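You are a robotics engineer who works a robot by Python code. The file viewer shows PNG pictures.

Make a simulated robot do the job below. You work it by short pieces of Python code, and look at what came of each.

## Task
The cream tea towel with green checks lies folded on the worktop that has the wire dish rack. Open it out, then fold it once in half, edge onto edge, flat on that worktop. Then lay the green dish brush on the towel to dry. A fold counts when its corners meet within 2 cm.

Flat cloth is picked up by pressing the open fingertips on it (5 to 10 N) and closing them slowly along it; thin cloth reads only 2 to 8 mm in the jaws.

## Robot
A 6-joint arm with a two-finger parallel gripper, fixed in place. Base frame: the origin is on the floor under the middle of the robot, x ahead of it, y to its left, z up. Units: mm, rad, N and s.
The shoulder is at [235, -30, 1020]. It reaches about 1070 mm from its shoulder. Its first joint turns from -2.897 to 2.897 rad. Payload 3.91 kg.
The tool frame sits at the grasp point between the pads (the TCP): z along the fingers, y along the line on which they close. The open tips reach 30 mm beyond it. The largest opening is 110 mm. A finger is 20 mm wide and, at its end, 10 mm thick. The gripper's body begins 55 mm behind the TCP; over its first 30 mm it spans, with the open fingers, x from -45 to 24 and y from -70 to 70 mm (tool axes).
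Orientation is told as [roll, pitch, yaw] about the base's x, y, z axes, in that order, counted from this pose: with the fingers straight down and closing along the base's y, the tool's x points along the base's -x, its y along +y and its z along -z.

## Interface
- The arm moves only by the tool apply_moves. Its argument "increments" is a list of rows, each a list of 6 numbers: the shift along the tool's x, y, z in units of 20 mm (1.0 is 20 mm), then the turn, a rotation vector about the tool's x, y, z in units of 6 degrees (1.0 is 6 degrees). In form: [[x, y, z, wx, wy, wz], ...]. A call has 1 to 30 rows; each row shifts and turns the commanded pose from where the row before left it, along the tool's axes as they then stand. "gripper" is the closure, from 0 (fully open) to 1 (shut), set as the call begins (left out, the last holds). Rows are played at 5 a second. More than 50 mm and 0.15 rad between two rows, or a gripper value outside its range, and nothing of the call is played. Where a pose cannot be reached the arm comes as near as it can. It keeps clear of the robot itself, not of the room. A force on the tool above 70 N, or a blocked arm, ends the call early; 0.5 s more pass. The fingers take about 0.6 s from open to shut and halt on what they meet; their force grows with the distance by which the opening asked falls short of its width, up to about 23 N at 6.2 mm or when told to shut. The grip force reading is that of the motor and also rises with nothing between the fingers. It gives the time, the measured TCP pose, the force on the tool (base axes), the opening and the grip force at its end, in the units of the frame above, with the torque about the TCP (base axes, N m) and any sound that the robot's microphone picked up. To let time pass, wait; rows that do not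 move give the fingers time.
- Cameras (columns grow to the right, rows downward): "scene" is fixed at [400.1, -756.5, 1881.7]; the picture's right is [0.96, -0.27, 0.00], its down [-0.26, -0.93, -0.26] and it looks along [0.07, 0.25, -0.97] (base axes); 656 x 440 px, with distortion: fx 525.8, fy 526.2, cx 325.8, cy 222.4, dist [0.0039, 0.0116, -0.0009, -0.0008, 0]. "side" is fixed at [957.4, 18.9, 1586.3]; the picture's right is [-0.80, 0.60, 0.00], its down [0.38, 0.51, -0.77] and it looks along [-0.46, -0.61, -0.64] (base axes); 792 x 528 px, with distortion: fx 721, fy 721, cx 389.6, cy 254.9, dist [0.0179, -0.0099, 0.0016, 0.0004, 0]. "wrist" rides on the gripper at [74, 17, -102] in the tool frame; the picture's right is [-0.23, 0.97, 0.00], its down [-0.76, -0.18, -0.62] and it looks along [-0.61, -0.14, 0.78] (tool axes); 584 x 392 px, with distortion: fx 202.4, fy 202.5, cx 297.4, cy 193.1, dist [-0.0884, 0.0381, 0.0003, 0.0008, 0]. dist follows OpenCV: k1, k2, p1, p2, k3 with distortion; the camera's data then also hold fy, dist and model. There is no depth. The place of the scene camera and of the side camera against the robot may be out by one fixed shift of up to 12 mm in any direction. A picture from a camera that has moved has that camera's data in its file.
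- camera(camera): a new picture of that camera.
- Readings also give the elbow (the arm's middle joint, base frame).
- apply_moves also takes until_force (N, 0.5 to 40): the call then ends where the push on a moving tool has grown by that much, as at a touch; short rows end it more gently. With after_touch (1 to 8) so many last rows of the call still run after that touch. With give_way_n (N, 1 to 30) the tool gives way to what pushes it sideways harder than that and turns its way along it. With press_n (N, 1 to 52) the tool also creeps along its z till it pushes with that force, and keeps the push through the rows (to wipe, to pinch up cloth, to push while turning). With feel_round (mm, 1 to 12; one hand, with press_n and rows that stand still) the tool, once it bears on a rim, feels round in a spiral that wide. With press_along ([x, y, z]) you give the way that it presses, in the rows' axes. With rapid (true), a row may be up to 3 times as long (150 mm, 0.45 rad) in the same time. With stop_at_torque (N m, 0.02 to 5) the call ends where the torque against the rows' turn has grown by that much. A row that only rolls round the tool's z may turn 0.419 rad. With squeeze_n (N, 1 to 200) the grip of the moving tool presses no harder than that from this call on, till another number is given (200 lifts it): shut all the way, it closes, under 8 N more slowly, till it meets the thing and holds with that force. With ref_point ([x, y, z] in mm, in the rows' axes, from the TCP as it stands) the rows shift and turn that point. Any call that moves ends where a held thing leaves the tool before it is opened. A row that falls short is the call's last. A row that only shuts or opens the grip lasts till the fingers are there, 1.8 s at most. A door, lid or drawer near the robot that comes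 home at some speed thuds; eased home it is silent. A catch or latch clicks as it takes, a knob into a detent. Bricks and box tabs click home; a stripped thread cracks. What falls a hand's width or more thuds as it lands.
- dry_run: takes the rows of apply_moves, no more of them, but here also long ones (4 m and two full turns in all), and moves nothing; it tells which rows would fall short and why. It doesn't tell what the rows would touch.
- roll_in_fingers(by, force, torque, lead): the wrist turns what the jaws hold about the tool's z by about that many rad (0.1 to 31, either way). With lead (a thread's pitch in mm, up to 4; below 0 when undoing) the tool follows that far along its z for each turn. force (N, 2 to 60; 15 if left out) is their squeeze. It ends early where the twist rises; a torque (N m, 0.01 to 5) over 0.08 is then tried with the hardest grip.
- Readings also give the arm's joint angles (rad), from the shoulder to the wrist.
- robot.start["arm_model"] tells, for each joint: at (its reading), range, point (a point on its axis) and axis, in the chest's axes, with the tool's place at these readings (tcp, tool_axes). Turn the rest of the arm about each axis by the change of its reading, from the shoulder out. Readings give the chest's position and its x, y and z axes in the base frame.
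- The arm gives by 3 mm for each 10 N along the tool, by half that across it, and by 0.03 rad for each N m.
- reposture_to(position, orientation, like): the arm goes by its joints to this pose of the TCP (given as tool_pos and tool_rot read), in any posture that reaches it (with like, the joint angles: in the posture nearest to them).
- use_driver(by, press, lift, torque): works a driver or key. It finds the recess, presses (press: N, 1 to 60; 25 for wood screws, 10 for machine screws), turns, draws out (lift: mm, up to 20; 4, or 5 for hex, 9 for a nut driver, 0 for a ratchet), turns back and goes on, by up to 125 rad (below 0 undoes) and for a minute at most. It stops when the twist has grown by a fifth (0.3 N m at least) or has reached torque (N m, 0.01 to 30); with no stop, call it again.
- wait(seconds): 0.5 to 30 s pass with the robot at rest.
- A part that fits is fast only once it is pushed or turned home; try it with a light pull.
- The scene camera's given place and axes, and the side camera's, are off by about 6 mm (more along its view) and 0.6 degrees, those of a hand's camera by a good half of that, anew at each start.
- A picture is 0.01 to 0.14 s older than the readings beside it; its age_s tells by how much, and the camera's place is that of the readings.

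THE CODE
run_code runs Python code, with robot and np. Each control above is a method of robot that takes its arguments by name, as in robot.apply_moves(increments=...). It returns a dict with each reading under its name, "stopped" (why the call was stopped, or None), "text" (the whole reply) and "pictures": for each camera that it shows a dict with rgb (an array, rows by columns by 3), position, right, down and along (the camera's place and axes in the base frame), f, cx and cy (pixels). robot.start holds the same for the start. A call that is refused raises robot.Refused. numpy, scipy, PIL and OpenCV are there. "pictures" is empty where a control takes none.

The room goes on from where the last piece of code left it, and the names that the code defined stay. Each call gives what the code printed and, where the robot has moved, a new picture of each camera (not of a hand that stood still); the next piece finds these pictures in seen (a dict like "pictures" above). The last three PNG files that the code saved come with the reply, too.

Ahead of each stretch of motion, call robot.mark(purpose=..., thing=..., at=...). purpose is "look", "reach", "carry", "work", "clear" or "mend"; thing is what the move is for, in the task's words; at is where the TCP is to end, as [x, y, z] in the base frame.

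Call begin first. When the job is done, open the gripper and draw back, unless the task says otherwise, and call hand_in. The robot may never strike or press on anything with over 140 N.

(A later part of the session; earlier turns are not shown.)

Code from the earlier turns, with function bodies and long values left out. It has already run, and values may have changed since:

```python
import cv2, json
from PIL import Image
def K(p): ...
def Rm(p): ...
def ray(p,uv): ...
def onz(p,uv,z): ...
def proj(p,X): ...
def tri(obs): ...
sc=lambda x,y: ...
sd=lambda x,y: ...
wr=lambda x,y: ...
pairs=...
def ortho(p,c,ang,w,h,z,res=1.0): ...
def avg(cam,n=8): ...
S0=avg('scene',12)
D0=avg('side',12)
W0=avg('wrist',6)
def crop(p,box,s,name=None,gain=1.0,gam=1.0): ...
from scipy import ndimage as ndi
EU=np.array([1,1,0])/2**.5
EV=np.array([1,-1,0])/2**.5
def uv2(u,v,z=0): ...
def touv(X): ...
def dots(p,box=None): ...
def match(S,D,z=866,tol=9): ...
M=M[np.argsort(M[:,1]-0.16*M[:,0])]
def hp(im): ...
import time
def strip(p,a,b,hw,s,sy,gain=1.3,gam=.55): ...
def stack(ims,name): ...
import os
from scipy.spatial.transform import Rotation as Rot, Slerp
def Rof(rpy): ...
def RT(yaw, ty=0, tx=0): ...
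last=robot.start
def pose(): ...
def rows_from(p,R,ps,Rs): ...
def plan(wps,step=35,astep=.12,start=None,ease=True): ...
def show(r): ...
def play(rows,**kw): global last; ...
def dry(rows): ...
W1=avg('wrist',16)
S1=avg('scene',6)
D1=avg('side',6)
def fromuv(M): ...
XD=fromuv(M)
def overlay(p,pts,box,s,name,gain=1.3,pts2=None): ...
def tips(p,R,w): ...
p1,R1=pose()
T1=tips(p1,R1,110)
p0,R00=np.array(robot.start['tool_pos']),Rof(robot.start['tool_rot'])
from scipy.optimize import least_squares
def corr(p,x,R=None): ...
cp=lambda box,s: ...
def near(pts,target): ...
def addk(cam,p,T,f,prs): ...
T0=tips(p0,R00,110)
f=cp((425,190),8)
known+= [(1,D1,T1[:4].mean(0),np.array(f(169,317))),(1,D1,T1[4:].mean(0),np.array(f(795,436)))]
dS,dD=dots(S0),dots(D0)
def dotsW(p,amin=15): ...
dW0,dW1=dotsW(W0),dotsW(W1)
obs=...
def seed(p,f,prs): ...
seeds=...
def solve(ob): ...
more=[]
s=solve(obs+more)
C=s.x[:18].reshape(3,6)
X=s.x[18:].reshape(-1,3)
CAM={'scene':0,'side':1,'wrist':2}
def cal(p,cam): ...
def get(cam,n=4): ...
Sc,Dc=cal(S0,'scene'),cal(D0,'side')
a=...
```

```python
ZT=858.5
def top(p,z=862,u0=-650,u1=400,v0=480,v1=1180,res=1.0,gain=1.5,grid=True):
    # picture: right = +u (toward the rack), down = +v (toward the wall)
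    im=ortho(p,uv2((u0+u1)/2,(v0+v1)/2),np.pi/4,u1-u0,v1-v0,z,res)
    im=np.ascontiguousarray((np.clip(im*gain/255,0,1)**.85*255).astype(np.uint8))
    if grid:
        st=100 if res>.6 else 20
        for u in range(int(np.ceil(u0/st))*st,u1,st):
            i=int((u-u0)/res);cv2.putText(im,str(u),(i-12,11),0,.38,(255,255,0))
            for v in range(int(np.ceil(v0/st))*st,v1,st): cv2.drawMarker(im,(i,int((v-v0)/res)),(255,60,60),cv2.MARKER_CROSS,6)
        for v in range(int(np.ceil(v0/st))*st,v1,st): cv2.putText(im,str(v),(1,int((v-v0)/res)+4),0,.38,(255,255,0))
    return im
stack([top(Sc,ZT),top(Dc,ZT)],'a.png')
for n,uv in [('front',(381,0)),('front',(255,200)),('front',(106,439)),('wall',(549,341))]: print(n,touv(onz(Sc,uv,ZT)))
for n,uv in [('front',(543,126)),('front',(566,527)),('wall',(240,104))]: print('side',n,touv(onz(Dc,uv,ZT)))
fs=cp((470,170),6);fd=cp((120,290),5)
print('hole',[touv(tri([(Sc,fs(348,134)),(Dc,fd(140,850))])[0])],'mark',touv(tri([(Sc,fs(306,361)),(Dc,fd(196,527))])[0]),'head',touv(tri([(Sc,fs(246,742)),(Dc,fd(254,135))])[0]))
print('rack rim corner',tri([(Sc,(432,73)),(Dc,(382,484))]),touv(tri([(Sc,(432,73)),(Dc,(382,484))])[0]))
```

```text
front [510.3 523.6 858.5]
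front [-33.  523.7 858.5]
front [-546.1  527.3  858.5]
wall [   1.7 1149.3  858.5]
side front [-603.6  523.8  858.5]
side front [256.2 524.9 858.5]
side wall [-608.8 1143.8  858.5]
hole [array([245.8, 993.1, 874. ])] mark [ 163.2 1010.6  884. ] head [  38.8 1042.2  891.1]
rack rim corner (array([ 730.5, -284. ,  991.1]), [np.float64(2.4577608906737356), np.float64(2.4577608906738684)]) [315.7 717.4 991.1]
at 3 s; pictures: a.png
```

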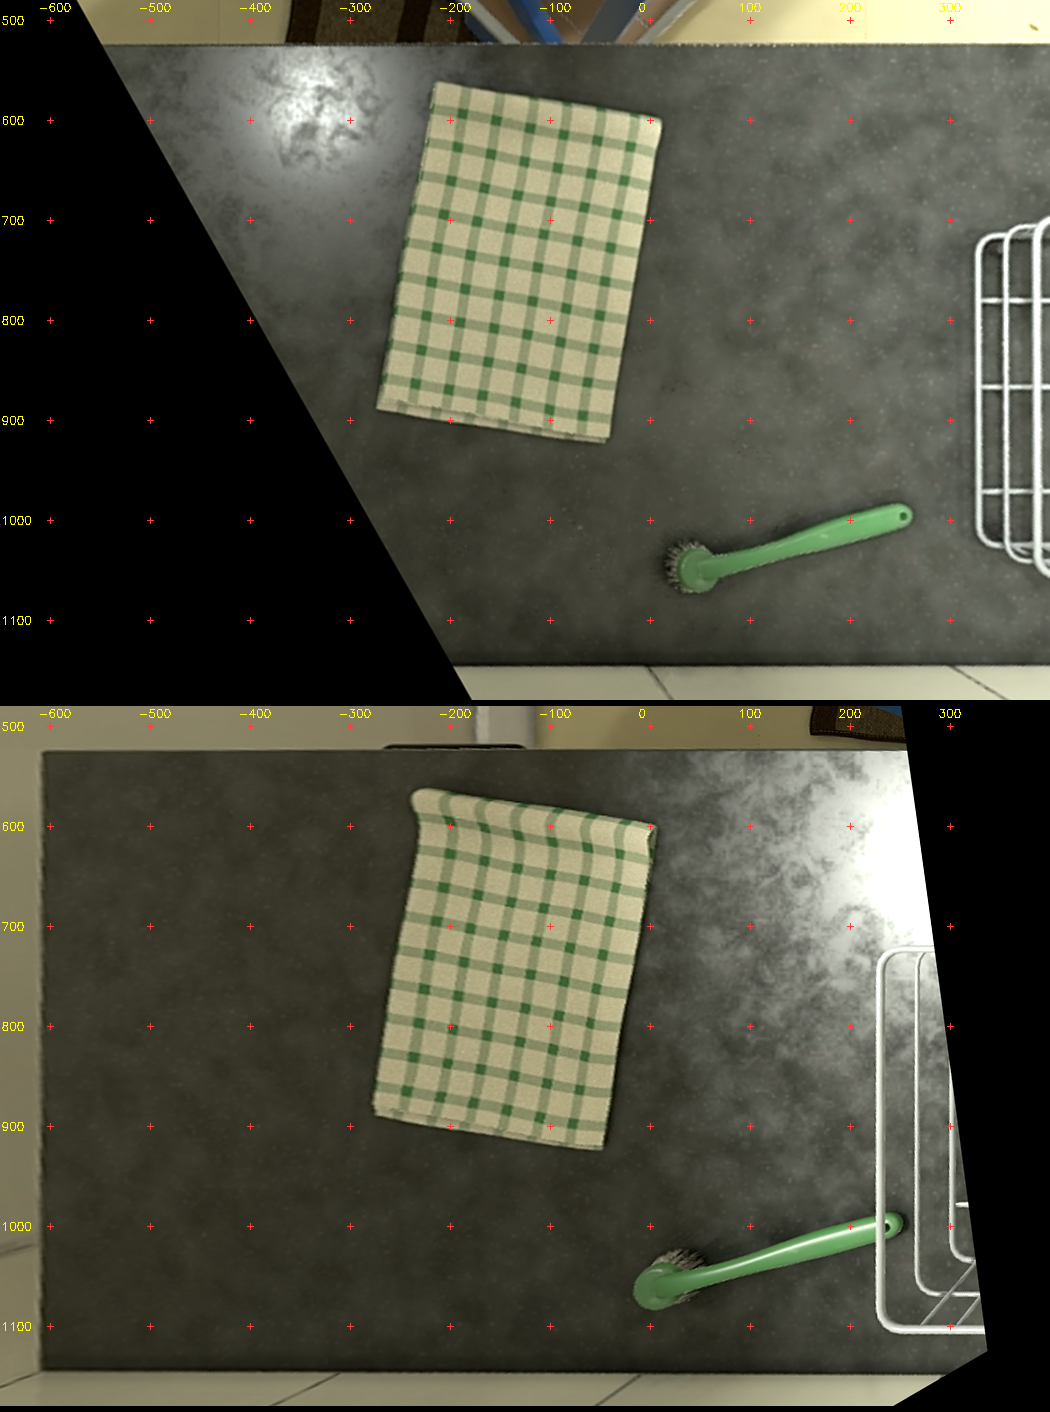

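```python
H0=np.array([-194.,780]);PIV=np.array([-163.6,584.3])
robot.mark(purpose='reach',thing='tea towel',at=uv2(*H0,895).tolist())
play(plan([(uv2(-197,745,925),RT(35.3,-8)),(uv2(*H0,902),RT(35.3))],step=25,astep=.1))
play(np.zeros((5,6)),press_n=6)
```

```text
t 5.2 uvz [-192.3  779.9  901.8] rot [-0.2  0.  35.6] F [-0.8, 0.2, 0.0] T [0.01, 0.02, 0.03] w 109.8 ff 0.1 stop None q [1.304, 0.695, 0.0, 1.496, 0.002, 0.948, -1.925]
t 6.5 uvz [-191.6  779.9  894.4] rot [-0.2  0.  35.5] F [-0.6, -1.0, 4.8] T [0.04, 0.06, 0.01] w 109.7 ff 0.1 stop None q [1.304, 0.705, 0.0, 1.499, 0.0, 0.932, -1.923]
at 6 s; pictures: scene, wrist, side
```

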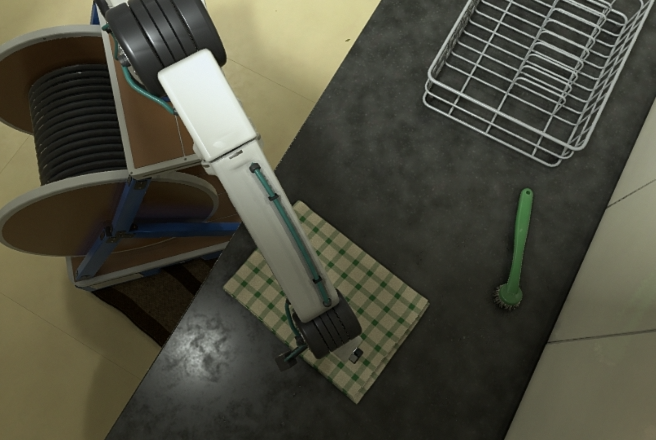

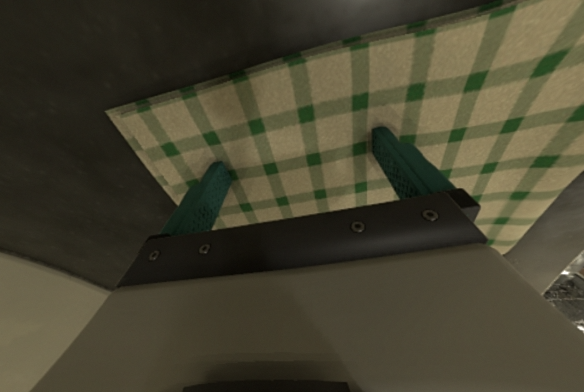

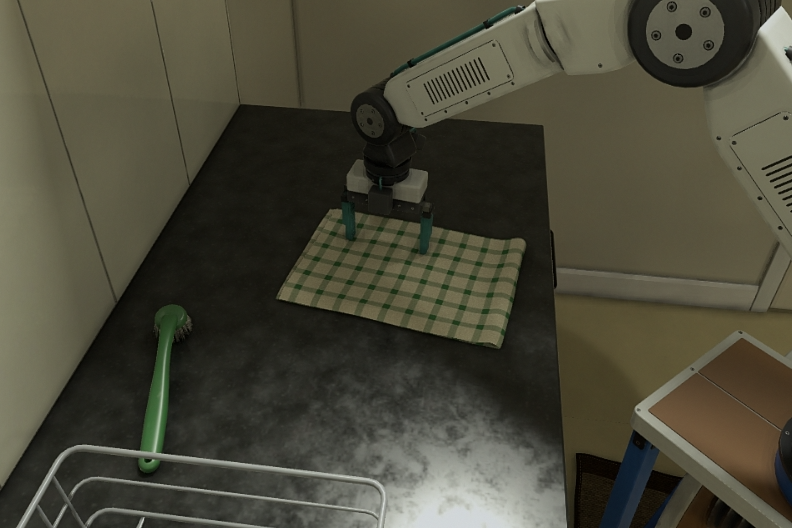

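```python
def swing(angles,piv):
    # turn the hand about a vertical axis through piv (u,v); angles in deg, cumulative, about base z
    p,R=pose();c=uv2(*piv,p[2]);R=RT(np.degrees(last['tool_rot'][2]))
    ps=[];Rs=[]
    for a in angles:
        Q=Rot.from_euler('z',a,degrees=True).as_matrix();ps.append(c+Q@(p-c));Rs.append(Q@R)
    return rows_from(p,R,ps,Rs)
robot.mark(purpose='work',thing='tea towel',at=uv2(-361,587,894).tolist())
play(swing([-1,-3,-5.5,-8,-10.5,-12],PIV),press_n=6)
def views(n=3,wrist=True):
    global S,D,W
    S=get('scene',n);D=get('side',n)
    if wrist: W=get('wrist',n)
views()
stack([top(S,864,-560,150,490,1000),top(D,864,-560,150,490,1000)],'a.png')
```

```text
t 8.0 uvz [-231.8  769.5  894.2] rot [-0.1 -0.4 23.5] F [1.5, 1.2, 4.4] T [0.11, 0.03, 0.0] w 109.8 ff 0.0 stop None q [1.363, 0.733, 0.0, 1.45, 0.009, 0.958, -1.778]
at 8 s; pictures: scene, wrist, side, a.png
```

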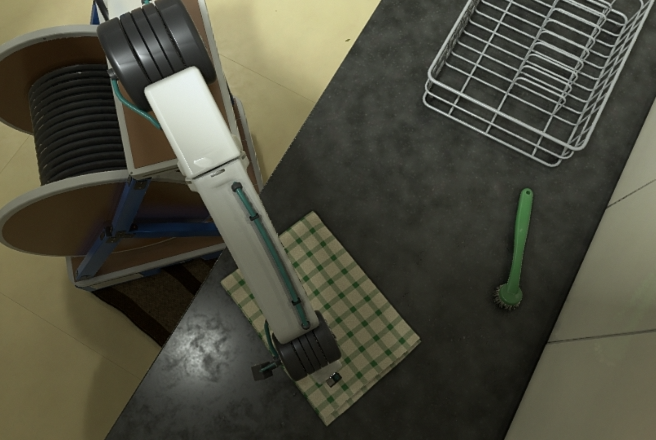

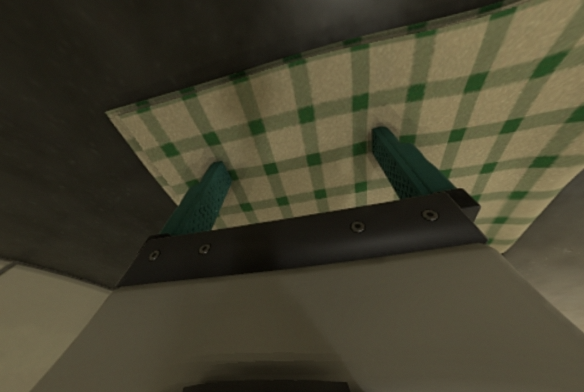

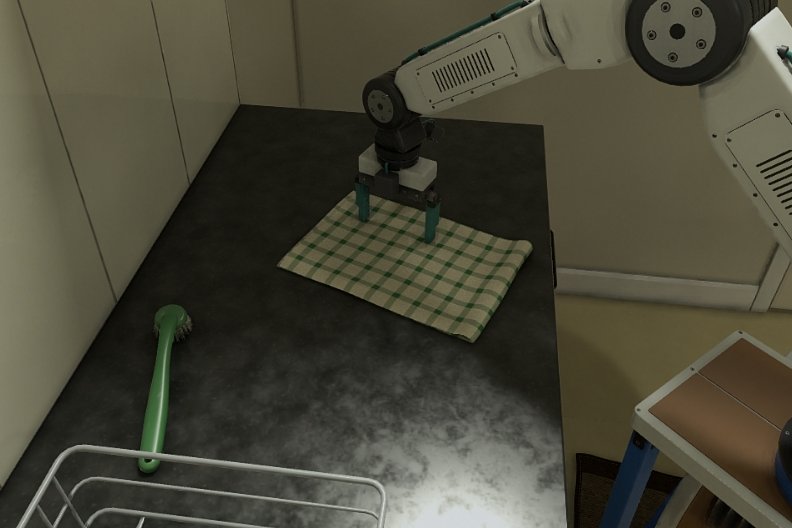

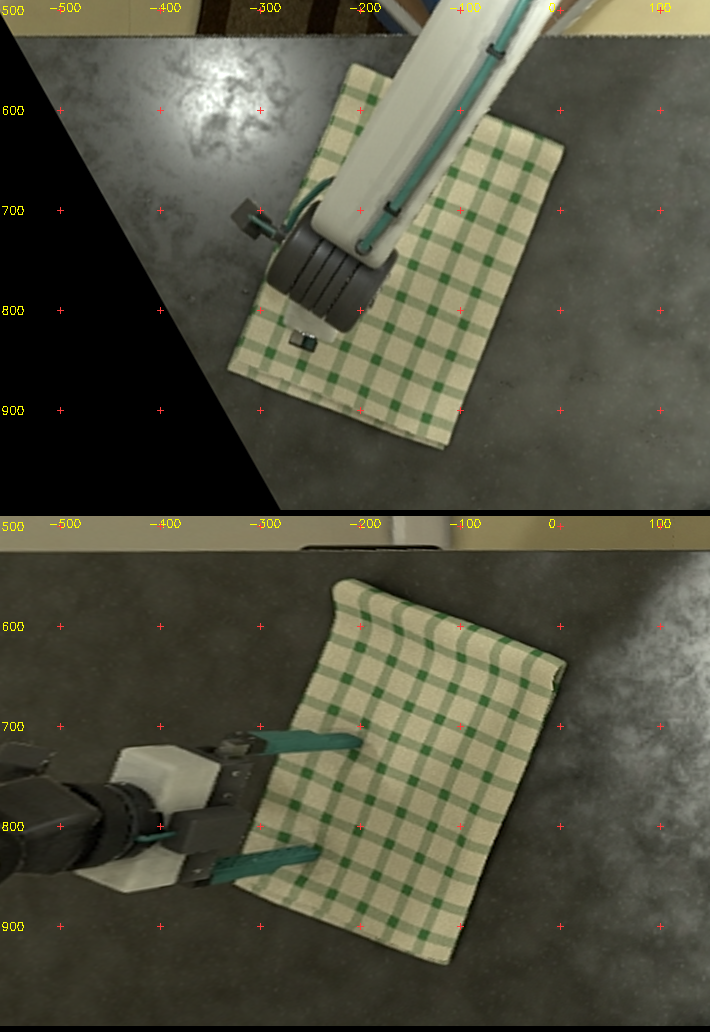

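```python
w=np.array([.4,.8]+[1]*15+[.8,.4]);ang=-68.3*np.cumsum(w)/w.sum()
play(swing(ang,PIV),press_n=6)
views()
stack([top(S,864,-600,50,490,880),top(D,864,-600,50,490,880)],'a.png')
import mujoco,shutil;print(mujoco.__version__,shutil.which('gcc'),shutil.which('cc'))
```

```text
t 12.3 uvz [-361.4  589.7  893.3] rot [  0.3  -0.5 -44.7] F [1.1, -1.1, 5.0] T [-0.11, 0.08, 0.06] w 109.7 ff 0.0 stop None q [1.688, 0.635, 0.0, 1.627, 0.012, 0.876, -0.913]
3.10.0 None None
at 12 s; pictures: scene, wrist, side, a.png
```

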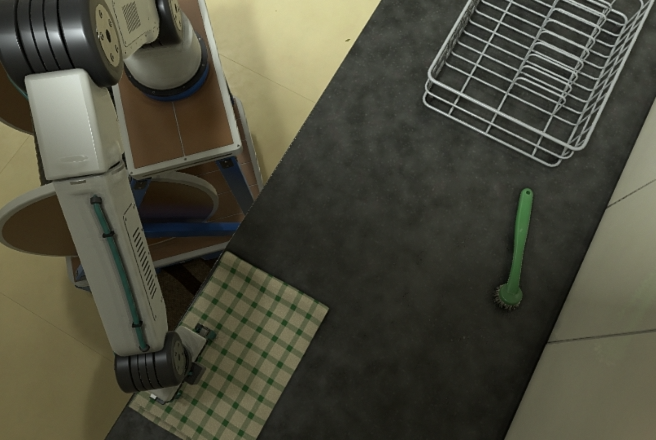

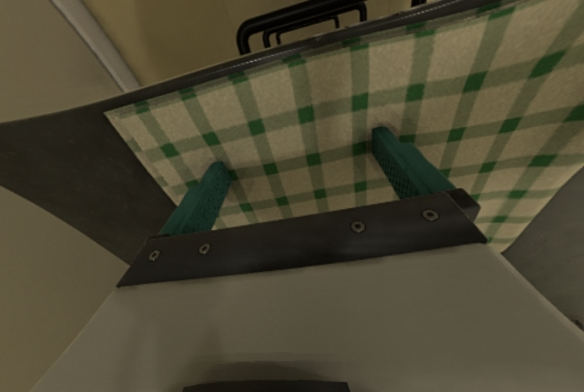

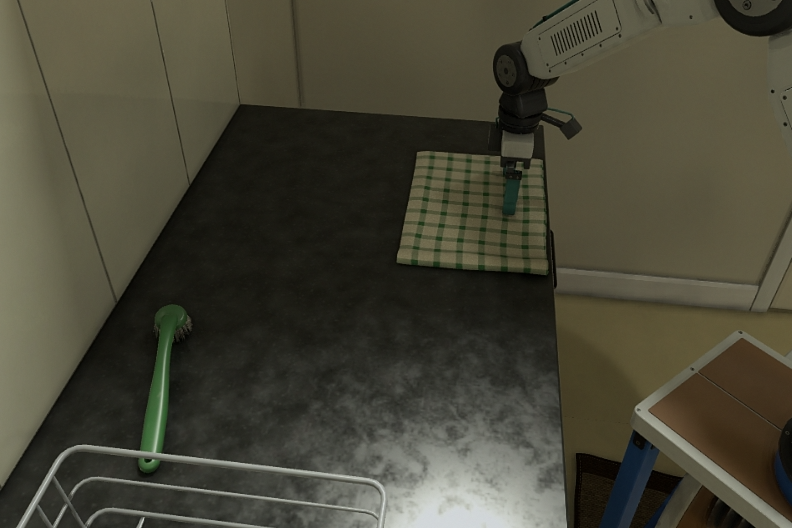

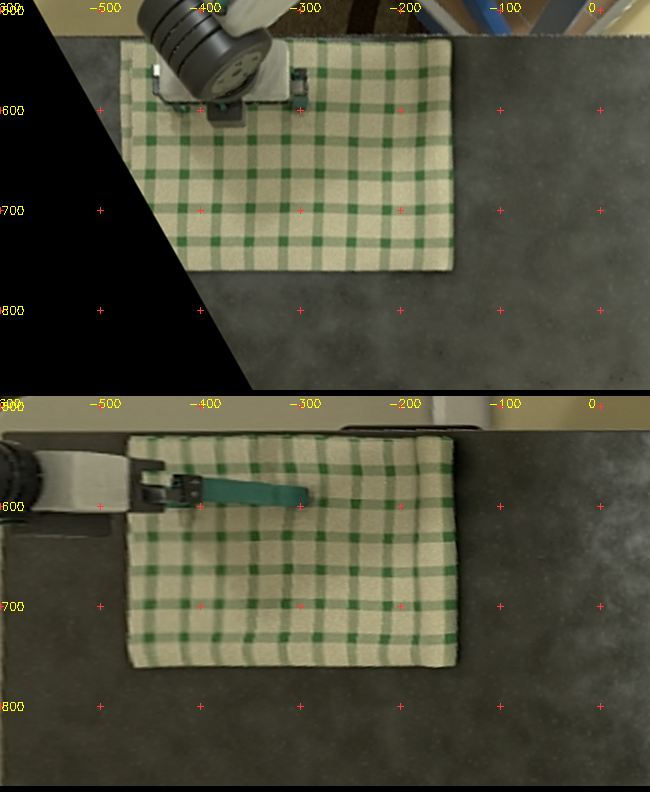

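```python
src=r'''
import numpy as np, pickle, sys
from scipy.spatial import cKDTree
from scipy.interpolate import PchipInterpolator
import scipy.sparse as sp
NX,NY=29,21;LX,LY=670.,468.;hx,hy=LX/(NX-1),LY/(NY-1);G=9810.;TH=3.0
idx=np.arange(NX*NY).reshape(NX,NY)
tr=[]
for i in range(NX-1):
    for j in range(NY-1):
        a,b,c,d=idx[i,j],idx[i+1,j],idx[i+1,j+1],idx[i,j+1]
        tr+=[(a,b,c),(a,c,d)] if (i+j)%2 else [(a,b,d),(b,c,d)]
TR=np.array(tr);REST=np.stack(np.meshgrid(np.arange(NX)*hx-LX/2,np.arange(NY)*hy-LY/2,indexing='ij'),-1).reshape(-1,2)
TC=REST[TR].mean(1)
def D2(n,h): return sp.diags([1,-2,1],[0,1,2],(n-2,n))/h**2
def D1(n,h): return sp.diags([-1,1],[0,1],(n-1,n))/h
Dx=sp.kron(D2(NX,hx),sp.eye(NY));Dy=sp.kron(sp.eye(NX),D2(NY,hy));Dxy=sp.kron(D1(NX,hx),D1(NY,hy))
KB=(Dx.T@Dx+Dy.T@Dy+1.0*Dxy.T@Dxy).tocsr()
KB2=(Dx.T@Dx+Dy.T@Dy).tocsr()
def flat(O): return np.c_[REST+O,np.full(len(REST),1.)]
def strip(O):
    x,y=REST.T;return np.c_[O[0]+x,O[1]-abs(y),1+TH*(.5+.5*np.sign(np.round(y)))]
def pack(O):
    x,y=REST.T;sx=np.sign(np.round(x));sy=np.sign(np.round(y))
    return np.c_[O[0]-abs(x)-(sx==0)*(sy+1)*2,O[1]-abs(y),1+TH*(1.5+sx*(1-.5*sy))]
def dist(A,B,L,k):
    d=B-A;l=np.sqrt((d*d).sum(-1,keepdims=True));c=d*(k*.5*(1-L/l));A+=c;B-=c
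def cr(a,b): return np.stack([a[:,1]*b[:,2]-a[:,2]*b[:,1],a[:,2]*b[:,0]-a[:,0]*b[:,2],a[:,0]*b[:,1]-a[:,1]*b[:,0]],1)
dot=lambda a,b:np.einsum('ij,ij->i',a,b)
def geo(x,v,t):
    a=x[t[:,0]];e1=x[t[:,1]]-a;e2=x[t[:,2]]-a;p=x[v]-a;n=cr(e1,e2);n2=dot(n,n)+1e-9
    b1=dot(cr(p,e2),n)/n2;b2=dot(cr(e1,p),n)/n2;n=n/np.sqrt(n2)[:,None]
    return np.stack([1-b1-b2,b1,b2],1),n,dot(p,n)
class Cloth:
    def __init__(s,x,Lg=12.,mt=.4,mc=.7,ks=.25,edge=524):
        s.x=x.copy();s.v=x*0;s.Lg=Lg;s.mt=mt;s.mc=mc;s.ks=ks;s.edge=edge;s.snaps=[]
    def run(s,T,hold=None,path=None,dt=.0015,snaps=1):
        x,v=s.x,s.v;N=len(x);n=int(T/dt);hd=np.hypot(hx,hy)
        for it in range(n):
            if it%10==0:
                m=cKDTree(x).sparse_distance_matrix(cKDTree(x[TR].mean(1)),24,output_type='ndarray')
                cv,ct=m['i'],m['j'];k=np.linalg.norm(REST[cv]-TC[ct],axis=1)>26;cv,ct=cv[k],TR[ct[k]]
                b,nn,d=geo(x,cv,ct);k=(b.min(1)>-.4)&(abs(d)<12);cv,ct,sg=cv[k],ct[k],np.sign(d[k])
            x0=x.copy();v-=dt*G*s.Lg**3*(KB2@x);v[:,2]-=G*dt;v*=1-4*dt;x+=v*dt
            if hold is not None: tg=path((it+1)/n)
            X=x.reshape(NX,NY,3)
            for rep in range(2):
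                if hold is not None: x[hold]=tg
                for o in (0,1):
                    dist(X[o:-1:2],X[o+1::2],hx,1);dist(X[:,o:-1:2],X[:,o+1::2],hy,1)
            for o in (0,1):
                dist(X[o:-1:2,:-1],X[o+1::2,1:],hd,s.ks);dist(X[o:-1:2,1:],X[o+1::2,:-1],hd,s.ks)
            if hold is not None: x[hold]=tg
            if len(cv):
                b,nn,d=geo(x,cv,ct);ins=b.min(1)>-.06
                sg=np.where(ins,sg,np.sign(d));k=ins&(d*sg<TH)&(d*sg>-TH)
                if k.any():
                    vv,tt,b,nn=cv[k],ct[k],np.clip(b[k],0,1),nn[k]*sg[k,None];pen=np.minimum(TH-d[k]*sg[k],.4)
                    dx=x-x0;r=dx[vv]-(dx[tt]*b[...,None]).sum(1);r-=nn*dot(r,nn)[:,None];l=np.sqrt(dot(r,r))+1e-9
                    c=(nn*pen[:,None]-r*np.minimum(1,s.mc*pen/l)[:,None])/(1+dot(b,b))[:,None]
                    cnt=np.bincount(vv,minlength=N)+np.bincount(tt.ravel(),b.ravel(),N)
                    c/=np.maximum(1,np.maximum(cnt[vv],(cnt[tt]*b).sum(1)))[:,None]
                    for a in range(3): x[:,a]+=np.bincount(vv,c[:,a],N)-np.bincount(tt.ravel(),(b*c[:,a:a+1]).ravel(),N)
            pen=1-x[:,2];side=x[:,1]-s.edge+1
            k=(pen>0)&(side>0)&(pen<side);r=(x-x0)[k,:2];l=np.sqrt(dot(r,r))+1e-9
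            x[k,:2]-=r*np.minimum(1,s.mt*pen[k]/l)[:,None];x[k,2]=1
            k=(pen>0)&(side>0)&(pen>=side);x[k,1]=s.edge-1
            v[:]=(x-x0)/dt
            if snaps and (it+1)%(n//snaps)==0: s.snaps.append(x.copy())
    def near(s,m): return int(np.argmin(np.linalg.norm(REST-m,axis=1)))
    def move(s,ms,wps,speed=220,snaps=1):
        h=[s.near(m) for m in ms];c=s.x[h].mean(0);off=s.x[h]-c
        P=np.array([c]+[np.array(w,float) for w in wps]);t=np.r_[0,np.cumsum(np.linalg.norm(np.diff(P,axis=0),axis=1)+1e-3)]
        f=PchipInterpolator(t/t[-1],P);q=np.linspace(0,1,3001);e=np.clip(np.minimum(q,1-q)/.12,.05,1);tab=f(np.cumsum(e)/e.sum())
        s.run(t[-1]/speed+.4,h,lambda a:tab[int(a*3000)]+off,snaps=snaps);s.run(.6)
def draw(x,res=2.5,el=0):
    import cv2
    W,H=int(1000/res),int(660/res);im=np.full((H,W,3),50,np.uint8);im[:int((524-440)/res)]=110
    P=np.c_[(x[:,0]+620)/res,(x[:,1]-440+el*x[:,2])/res];n=cr(x[TR[:,1]]-x[TR[:,0]],x[TR[:,2]]-x[TR[:,0]]);n/=np.linalg.norm(n,axis=1)[:,None]
    for k in np.argsort(x[TR][:,:,2].mean(1)):
        up=n[k,2]-el*n[k,1]>0;m=n[k]*(1 if up else -1);sh=.55+.45*max(-.5,m@[.5,-.4,.77])
        col=np.array([235,225,190] if up else [150,200,235])*sh*(.85 if (TC[k,0]>0)^(TC[k,1]>0) else 1)
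        cv2.fillConvexPoly(im,(P[TR[k]]*8).astype(np.int32),col.tolist(),cv2.LINE_8,3)
    b=np.r_[idx[:,0],idx[-1],idx[::-1,-1],idx[0,::-1]];cv2.polylines(im,[(P[b]*8).astype(np.int32)],True,(200,40,40),1,cv2.LINE_AA,3)
    for nme,i in zip('1234',(idx[-1,0],idx[-1,-1],idx[0,-1],idx[0,0])): cv2.putText(im,nme,tuple(int(a) for a in P[i]),0,.45,(255,255,0),1)
    return im
'''
open('toy.py','w').write(src)
import subprocess,sys,pickle,importlib
sys.path.insert(0,os.getcwd());import toy
def job(name,body):
    open(name+'.py','w').write('from toy import *\n'+body+f'\npickle.dump(c,open("{name}.pk","wb"))\n')
    return subprocess.Popen([sys.executable,name+'.py'],stderr=subprocess.PIPE,env={**os.environ,'OMP_NUM_THREADS':'1','OPENBLAS_NUM_THREADS':'1'})
def sheet(names,out='a.png',ncol=4,el=0):
    rws=[]
    for n in names:
        sn=pickle.load(open(n+'.pk','rb')).snaps[-ncol:];rws.append(np.hstack([np.pad(toy.draw(x,el=el),((0,0),(0,3),(0,0))) for x in sn]))
    stack(rws,out)
def runjobs(d,tmo=200):
    t=time.time();ps={k:job(k,v) for k,v in d.items()}
    for k,p in ps.items():
        e=p.communicate(timeout=tmo)[1]
        if e: print(k,e.decode()[-600:])
    print(round(time.time()-t),'s')
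pre='c=Cloth(pack((-147,761)));c.run(.5)\n'
runjobs({'p1':pre+'c.move([(311,-23),(311,23)],[(-400,738,140),(-147,738,290),(80,738,170),(175,738,15)],snaps=3)',
 'p2':pre+'c.move([(311,-117),(311,117)],[(-400,644,140),(-147,644,290),(80,644,170),(175,644,15)],snaps=3)'})
sheet(['p1','p2'])
```

```text
31 s
at 12 s; pictures: a.png
```

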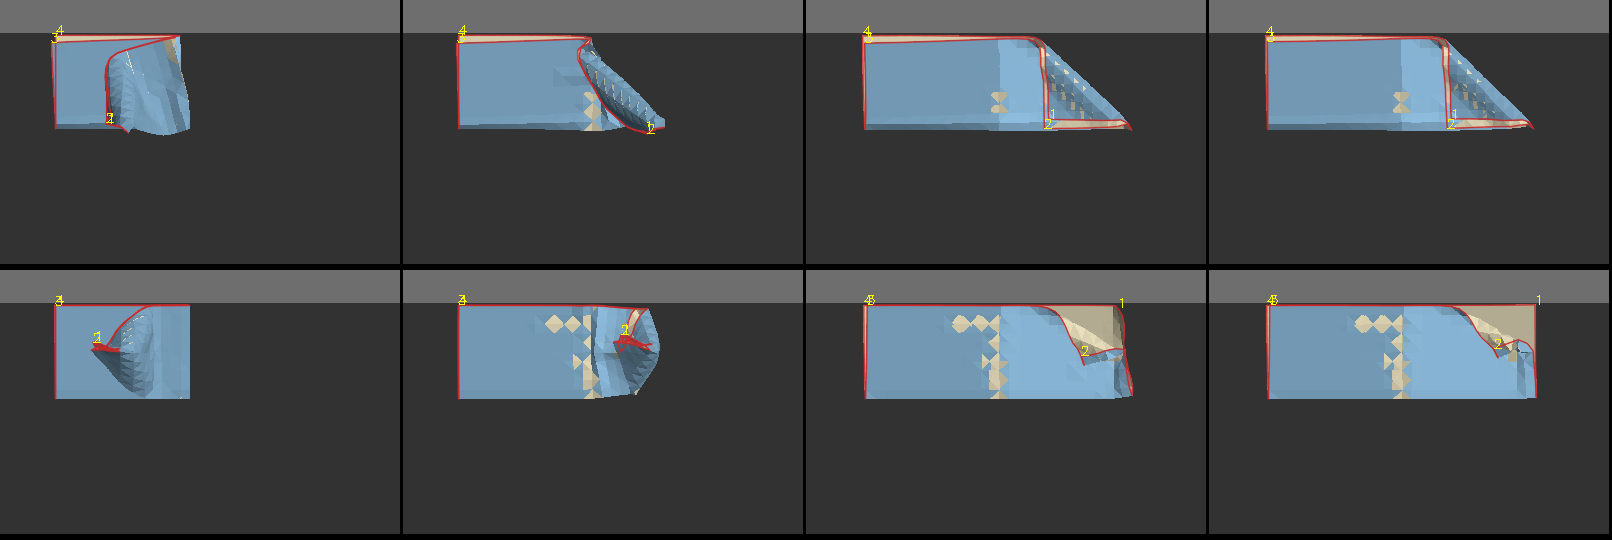

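```python
def flip(ms,v): return pre+f'c.move({ms},[(-400,{v},140),(-147,{v},290),(80,{v},170),(175,{v},15)],snaps=3)'
runjobs({'p1':flip([(311,-70)],691),'p2':flip([(311,-117)],644)})
runjobs({'p3':flip([(311,-164)],597),'p4':flip([(311,-211)],560)})
sheet(['p1','p2','p3','p4'])
```

```text
35 s
35 s
at 12 s; pictures: a.png
```

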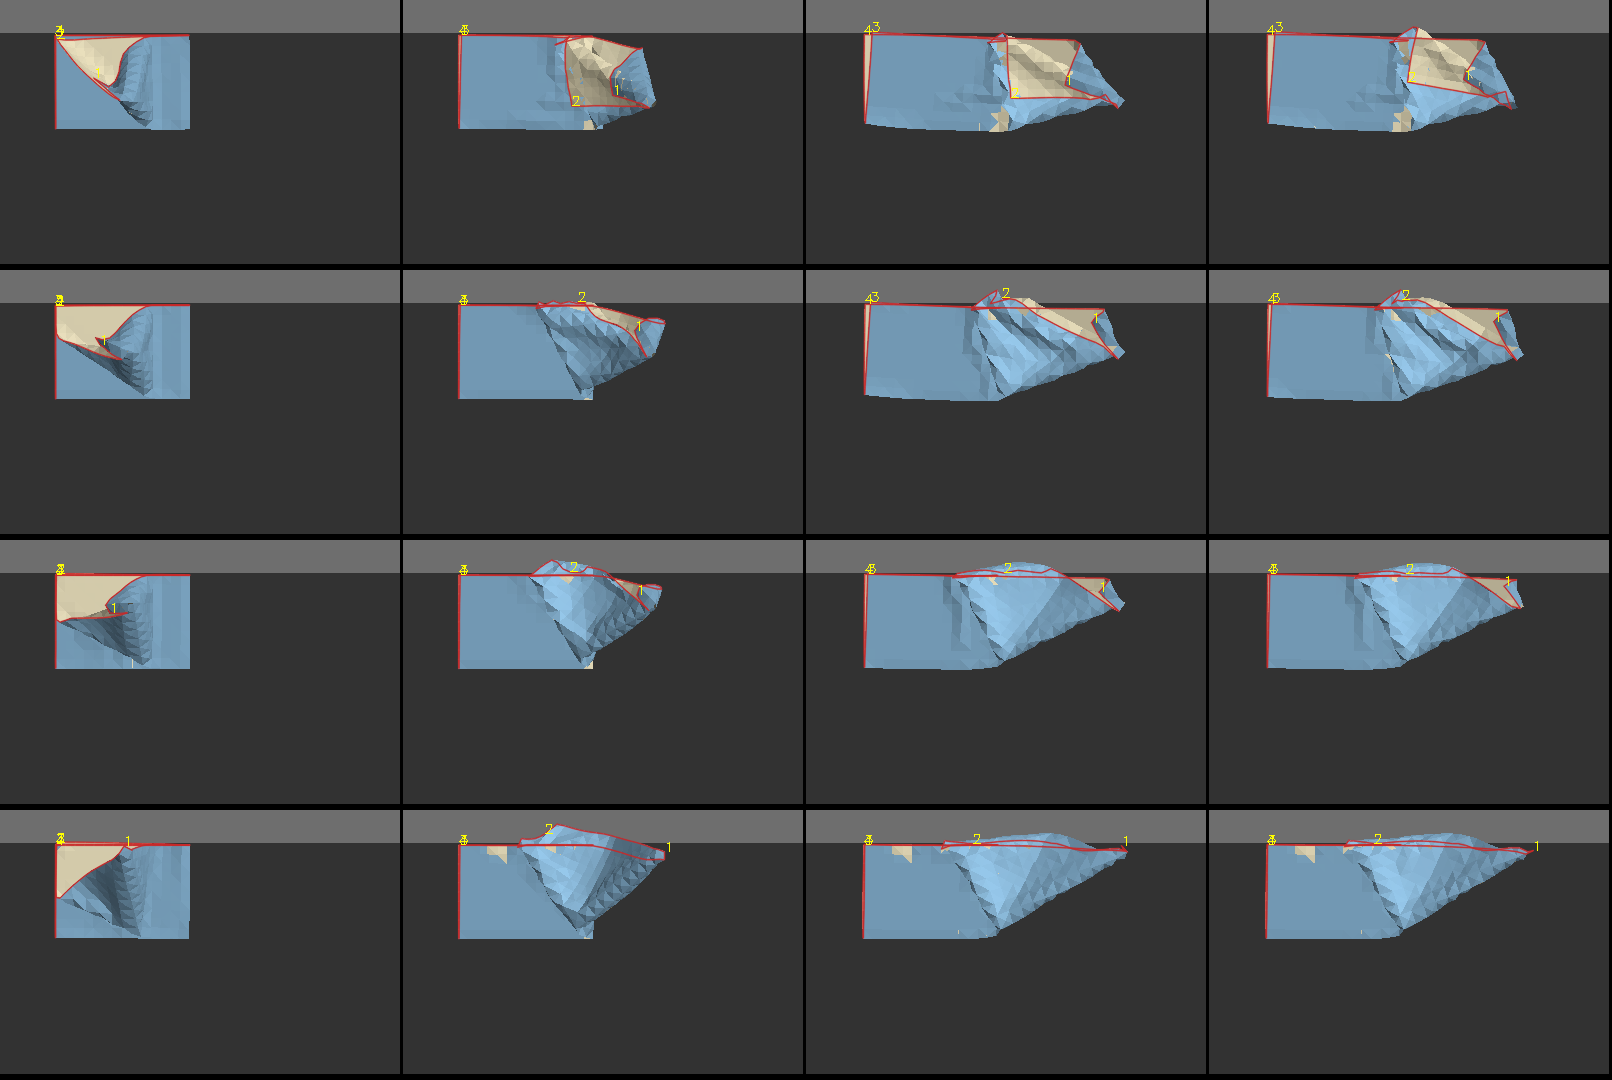

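```python
ps='c=Cloth(strip((-147,761)));c.run(.5)\n';pf='c=Cloth(flat((-147,761)));c.run(.2)\n'
runjobs({'s1':ps+'c.move([(0,211)],[(-147,600,120),(-147,761,200),(-147,920,120),(-147,985,15)],snaps=3)',
's2':ps+'c.move([(0,211)],[(-147,620,50),(-147,761,60),(-147,920,50),(-147,985,15)],snaps=3)'})
runjobs({'f1':pf+'c.move([(-311,0)],[(-400,761,150),(-147,761,295),(80,761,170),(164,761,15)],snaps=3)',
'f2':pf+'c.move([(-311,0)],[(-380,761,100),(-147,761,130),(80,761,100),(164,761,15)],snaps=3)'})
sheet(['s1','s2','f1','f2'],'b.png')
```

```text
16 s
13 s
at 12 s; pictures: b.png
```

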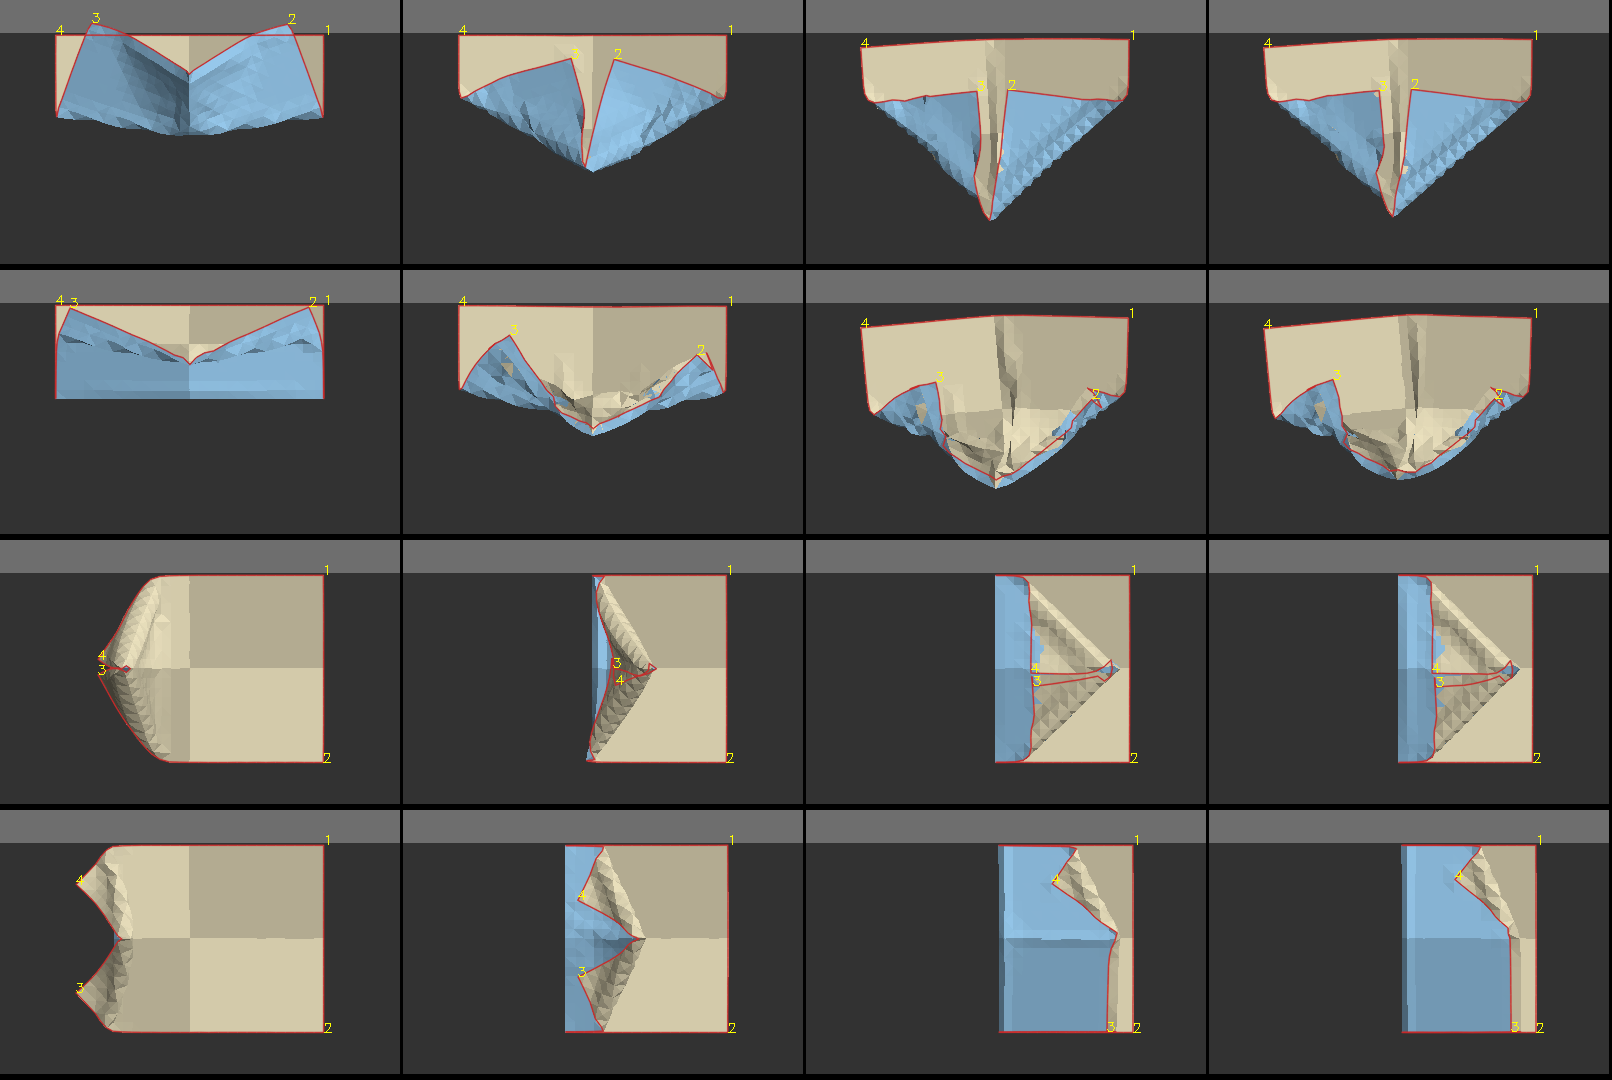

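```python
robot.mark(purpose='reach',thing='tea towel',at=uv2(-432,695,895).tolist())
p,R=pose()
play(plan([(p+[0,0,12],RT(-45))],step=8,ease=False))
play(plan([(uv2(-400,645,912),RT(-45)),(uv2(-432,695,903),RT(-45))],step=25),gripper=1-52/110)
views(6)
im=top(W,865,-510,-370,620,780,res=.2,gain=1.4)
stack([im],'a.png')
crop(W,(150,60,420,230),5,'b.png',1.5,.9);
```

```text
t 13.2 uvz [-360.3  588.4  903.5] rot [ -0.2  -0.1 -45.3] F [0.1, -0.6, 0.7] T [-0.02, 0.03, -0.03] w 109.8 ff 0.0 stop None q [1.686, 0.62, 0.0, 1.63, 0.0, 0.888, -0.895]
t 15.1 uvz [-431.3  697.1  899.3] rot [ -0.2   0.5 -44.7] F [-0.4, 0.5, 0.4] T [0.01, -0.01, 0.02] w 52.6 ff 0.1 stop None q [1.63, 0.908, 0.0, 1.108, -0.009, 1.129, -0.843]
at 15 s; pictures: scene, wrist, side, a.png, b.png
```

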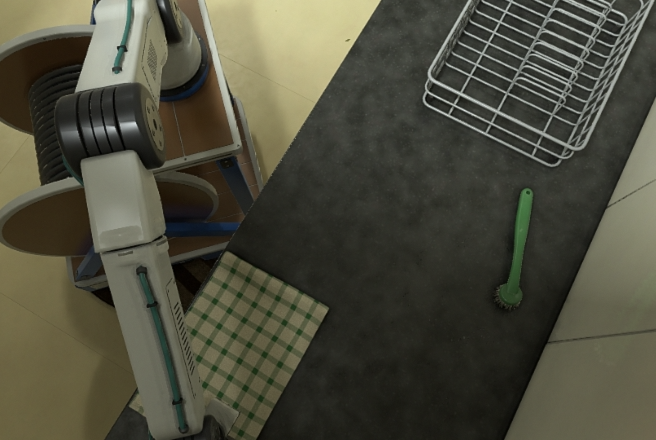

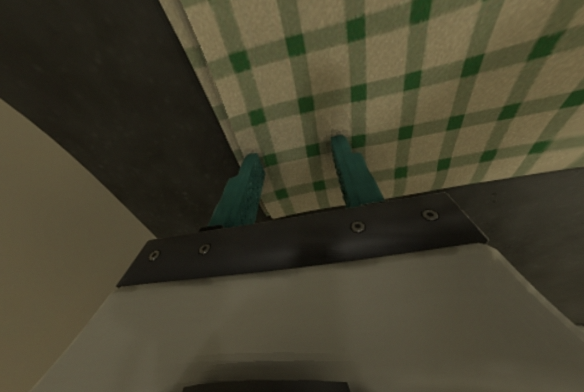

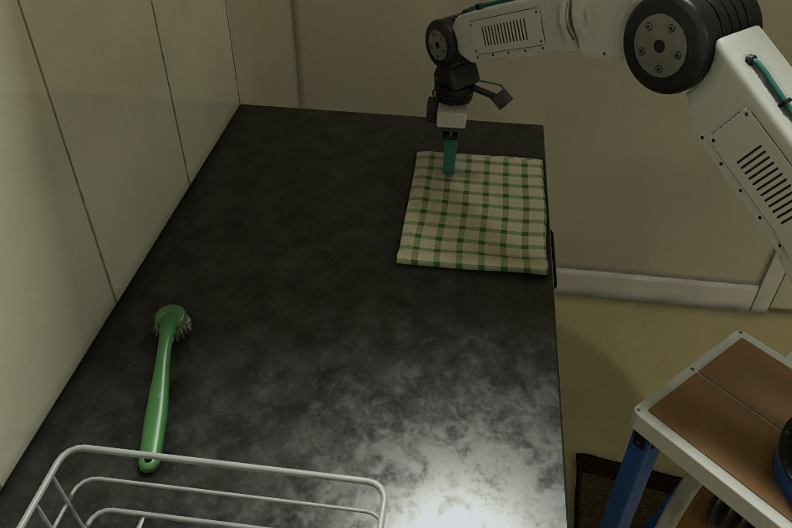

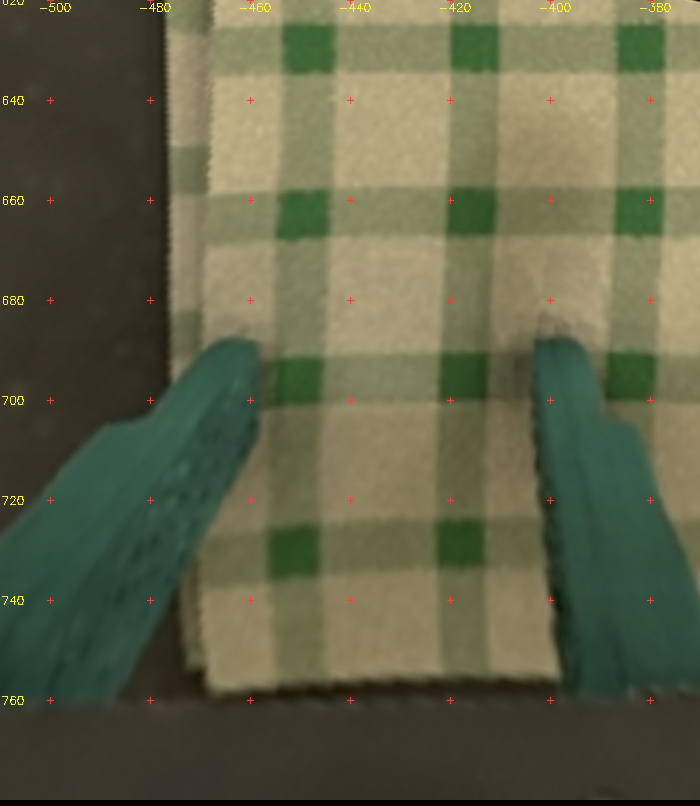

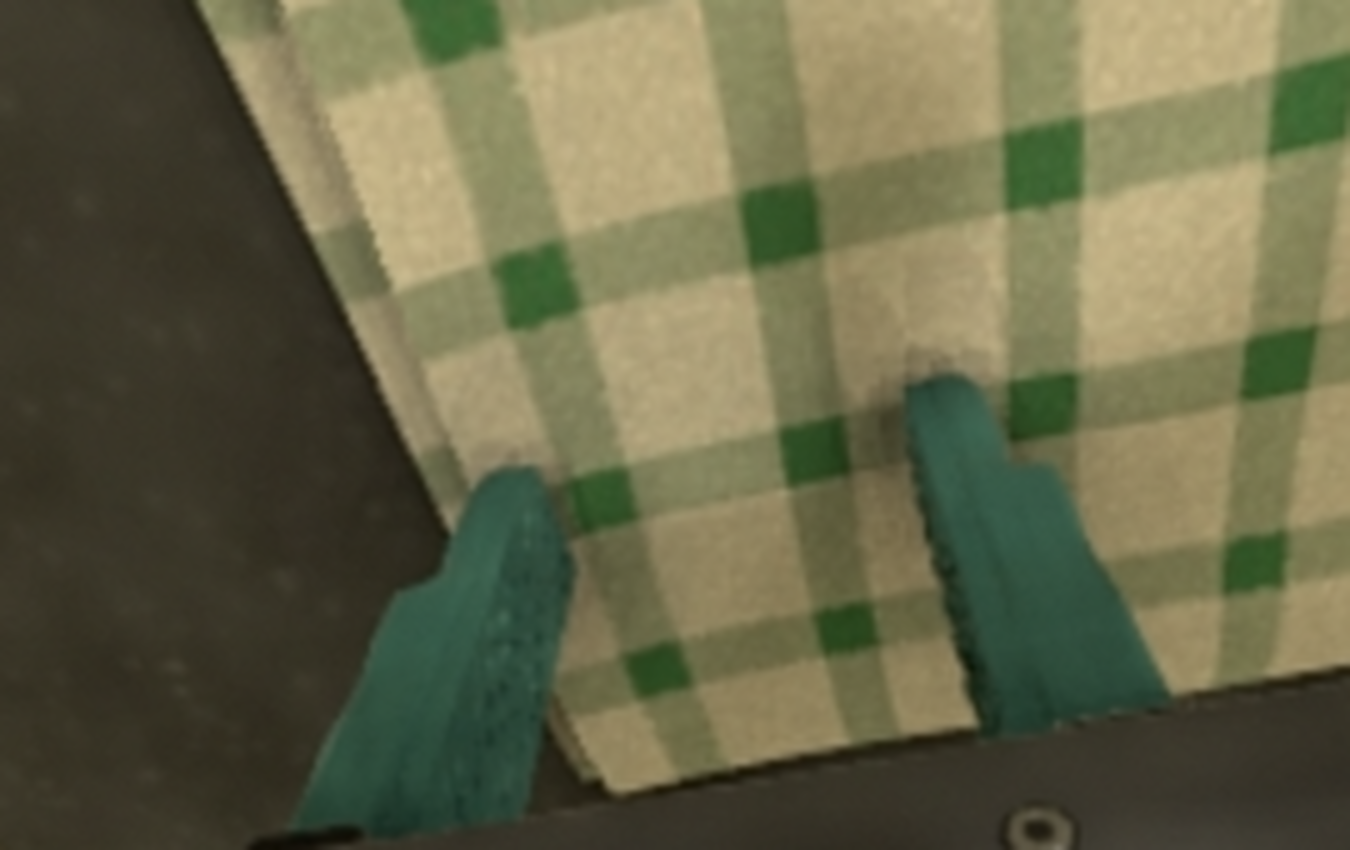

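```python
np.set_printoptions(precision=2,suppress=True)
Fz=np.array([robot.camera(camera='wrist').get('contact_force',[np.nan]*3) for _ in range(10)],float);print(Fz.mean(0),Fz.std(0))
play([[0,0,.06,0,0,0]]*2+[[0,0,.02,0,0,0]]*10,until_force=.7)
print(last['text'])
```

```text
[nan nan nan] [nan nan nan]
t 17.9 uvz [-431.62  695.37  895.1 ] rot [ -0.29   0.4  -44.75] F [0.5, -0.1, 0.6] T [-0.01, 0.0, 0.02] w 52.4 ff 0.1 stop stopped in row 12: the force on the tool changed by as much as was asked; the commanded pose now lies on the row's line, as far along as the tool got q [1.632, 0.909, 0.0, 1.114, -0.009, 1.121, -0.846]
time_s: 17.9
tool_pos: [186.5, -796.9, 895.1]
tool_rot: [-0.005, 0.007, -0.781]
contact_force: [0.5, -0.1, 0.6]
wrist_torque: [-0.01, 0.0, 0.02]
grip_width: 52.4
finger_force: 0.1
joint angles: [1.632, 0.909, 0.0, 1.114, -0.009, 1.121, -0.846]
elbow: [211.7, -392.1, 1251.3]
joints allow a turn about the tool's z of: [3.84, -2.094]
chest position: [233.3, -0.4, 1020.4]
chest axes: [[1.0, 0.0, -0.0001], [0.0, 1.0, 0.0002], [0.0001, -0.0002, 1.0]]
stopped in row 12: the force on the tool changed by as much as was asked; the commanded pose now lies on the row's line, as far along as the tool got
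at 18 s; pictures: scene, wrist, side
```

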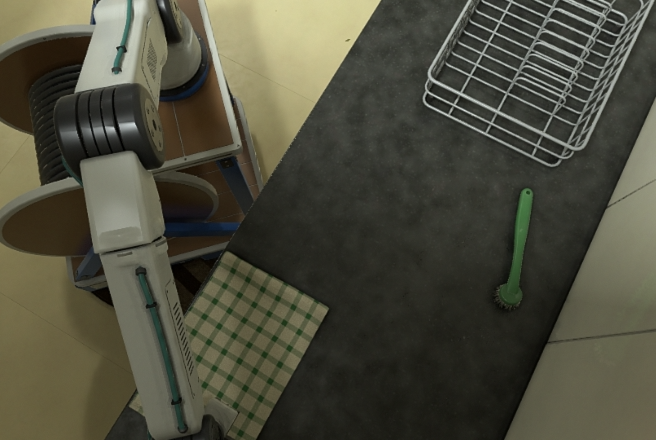

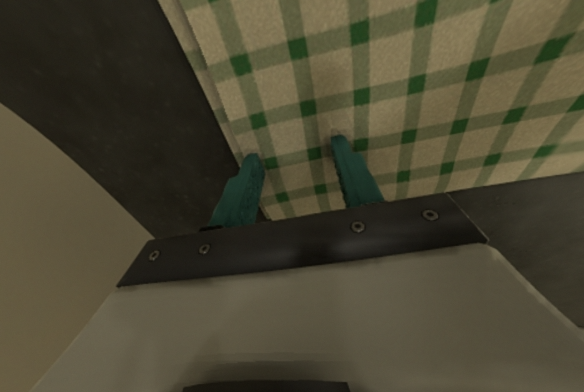

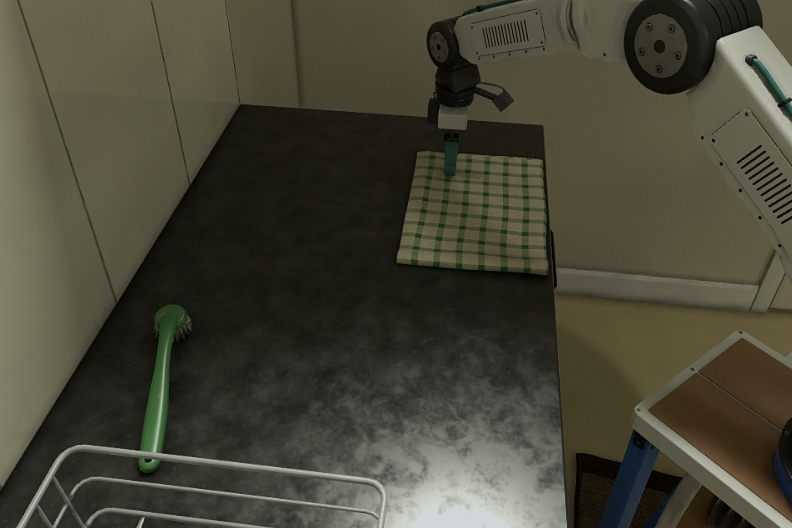

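```python
Wb=get('wrist',4)
play(np.zeros((5,6)),gripper=1-38/110,squeeze_n=6)
W=get('wrist',4)
stack([crop(Wb,(170,80,420,225),4,None,1.5,.9),crop(W,(170,80,420,225),4,None,1.5,.9)],'a.png')
```

```text
t 19.8 uvz [-431.83  695.58  895.  ] rot [  0.17   0.34 -44.81] F [0.0, 0.0, 1.6] T [-0.03, 0.06, 0.02] w 37.9 ff 0.1 stop None q [1.634, 0.913, 0.0, 1.107, -0.003, 1.129, -0.85]
at 20 s; pictures: scene, wrist, side, a.png
```

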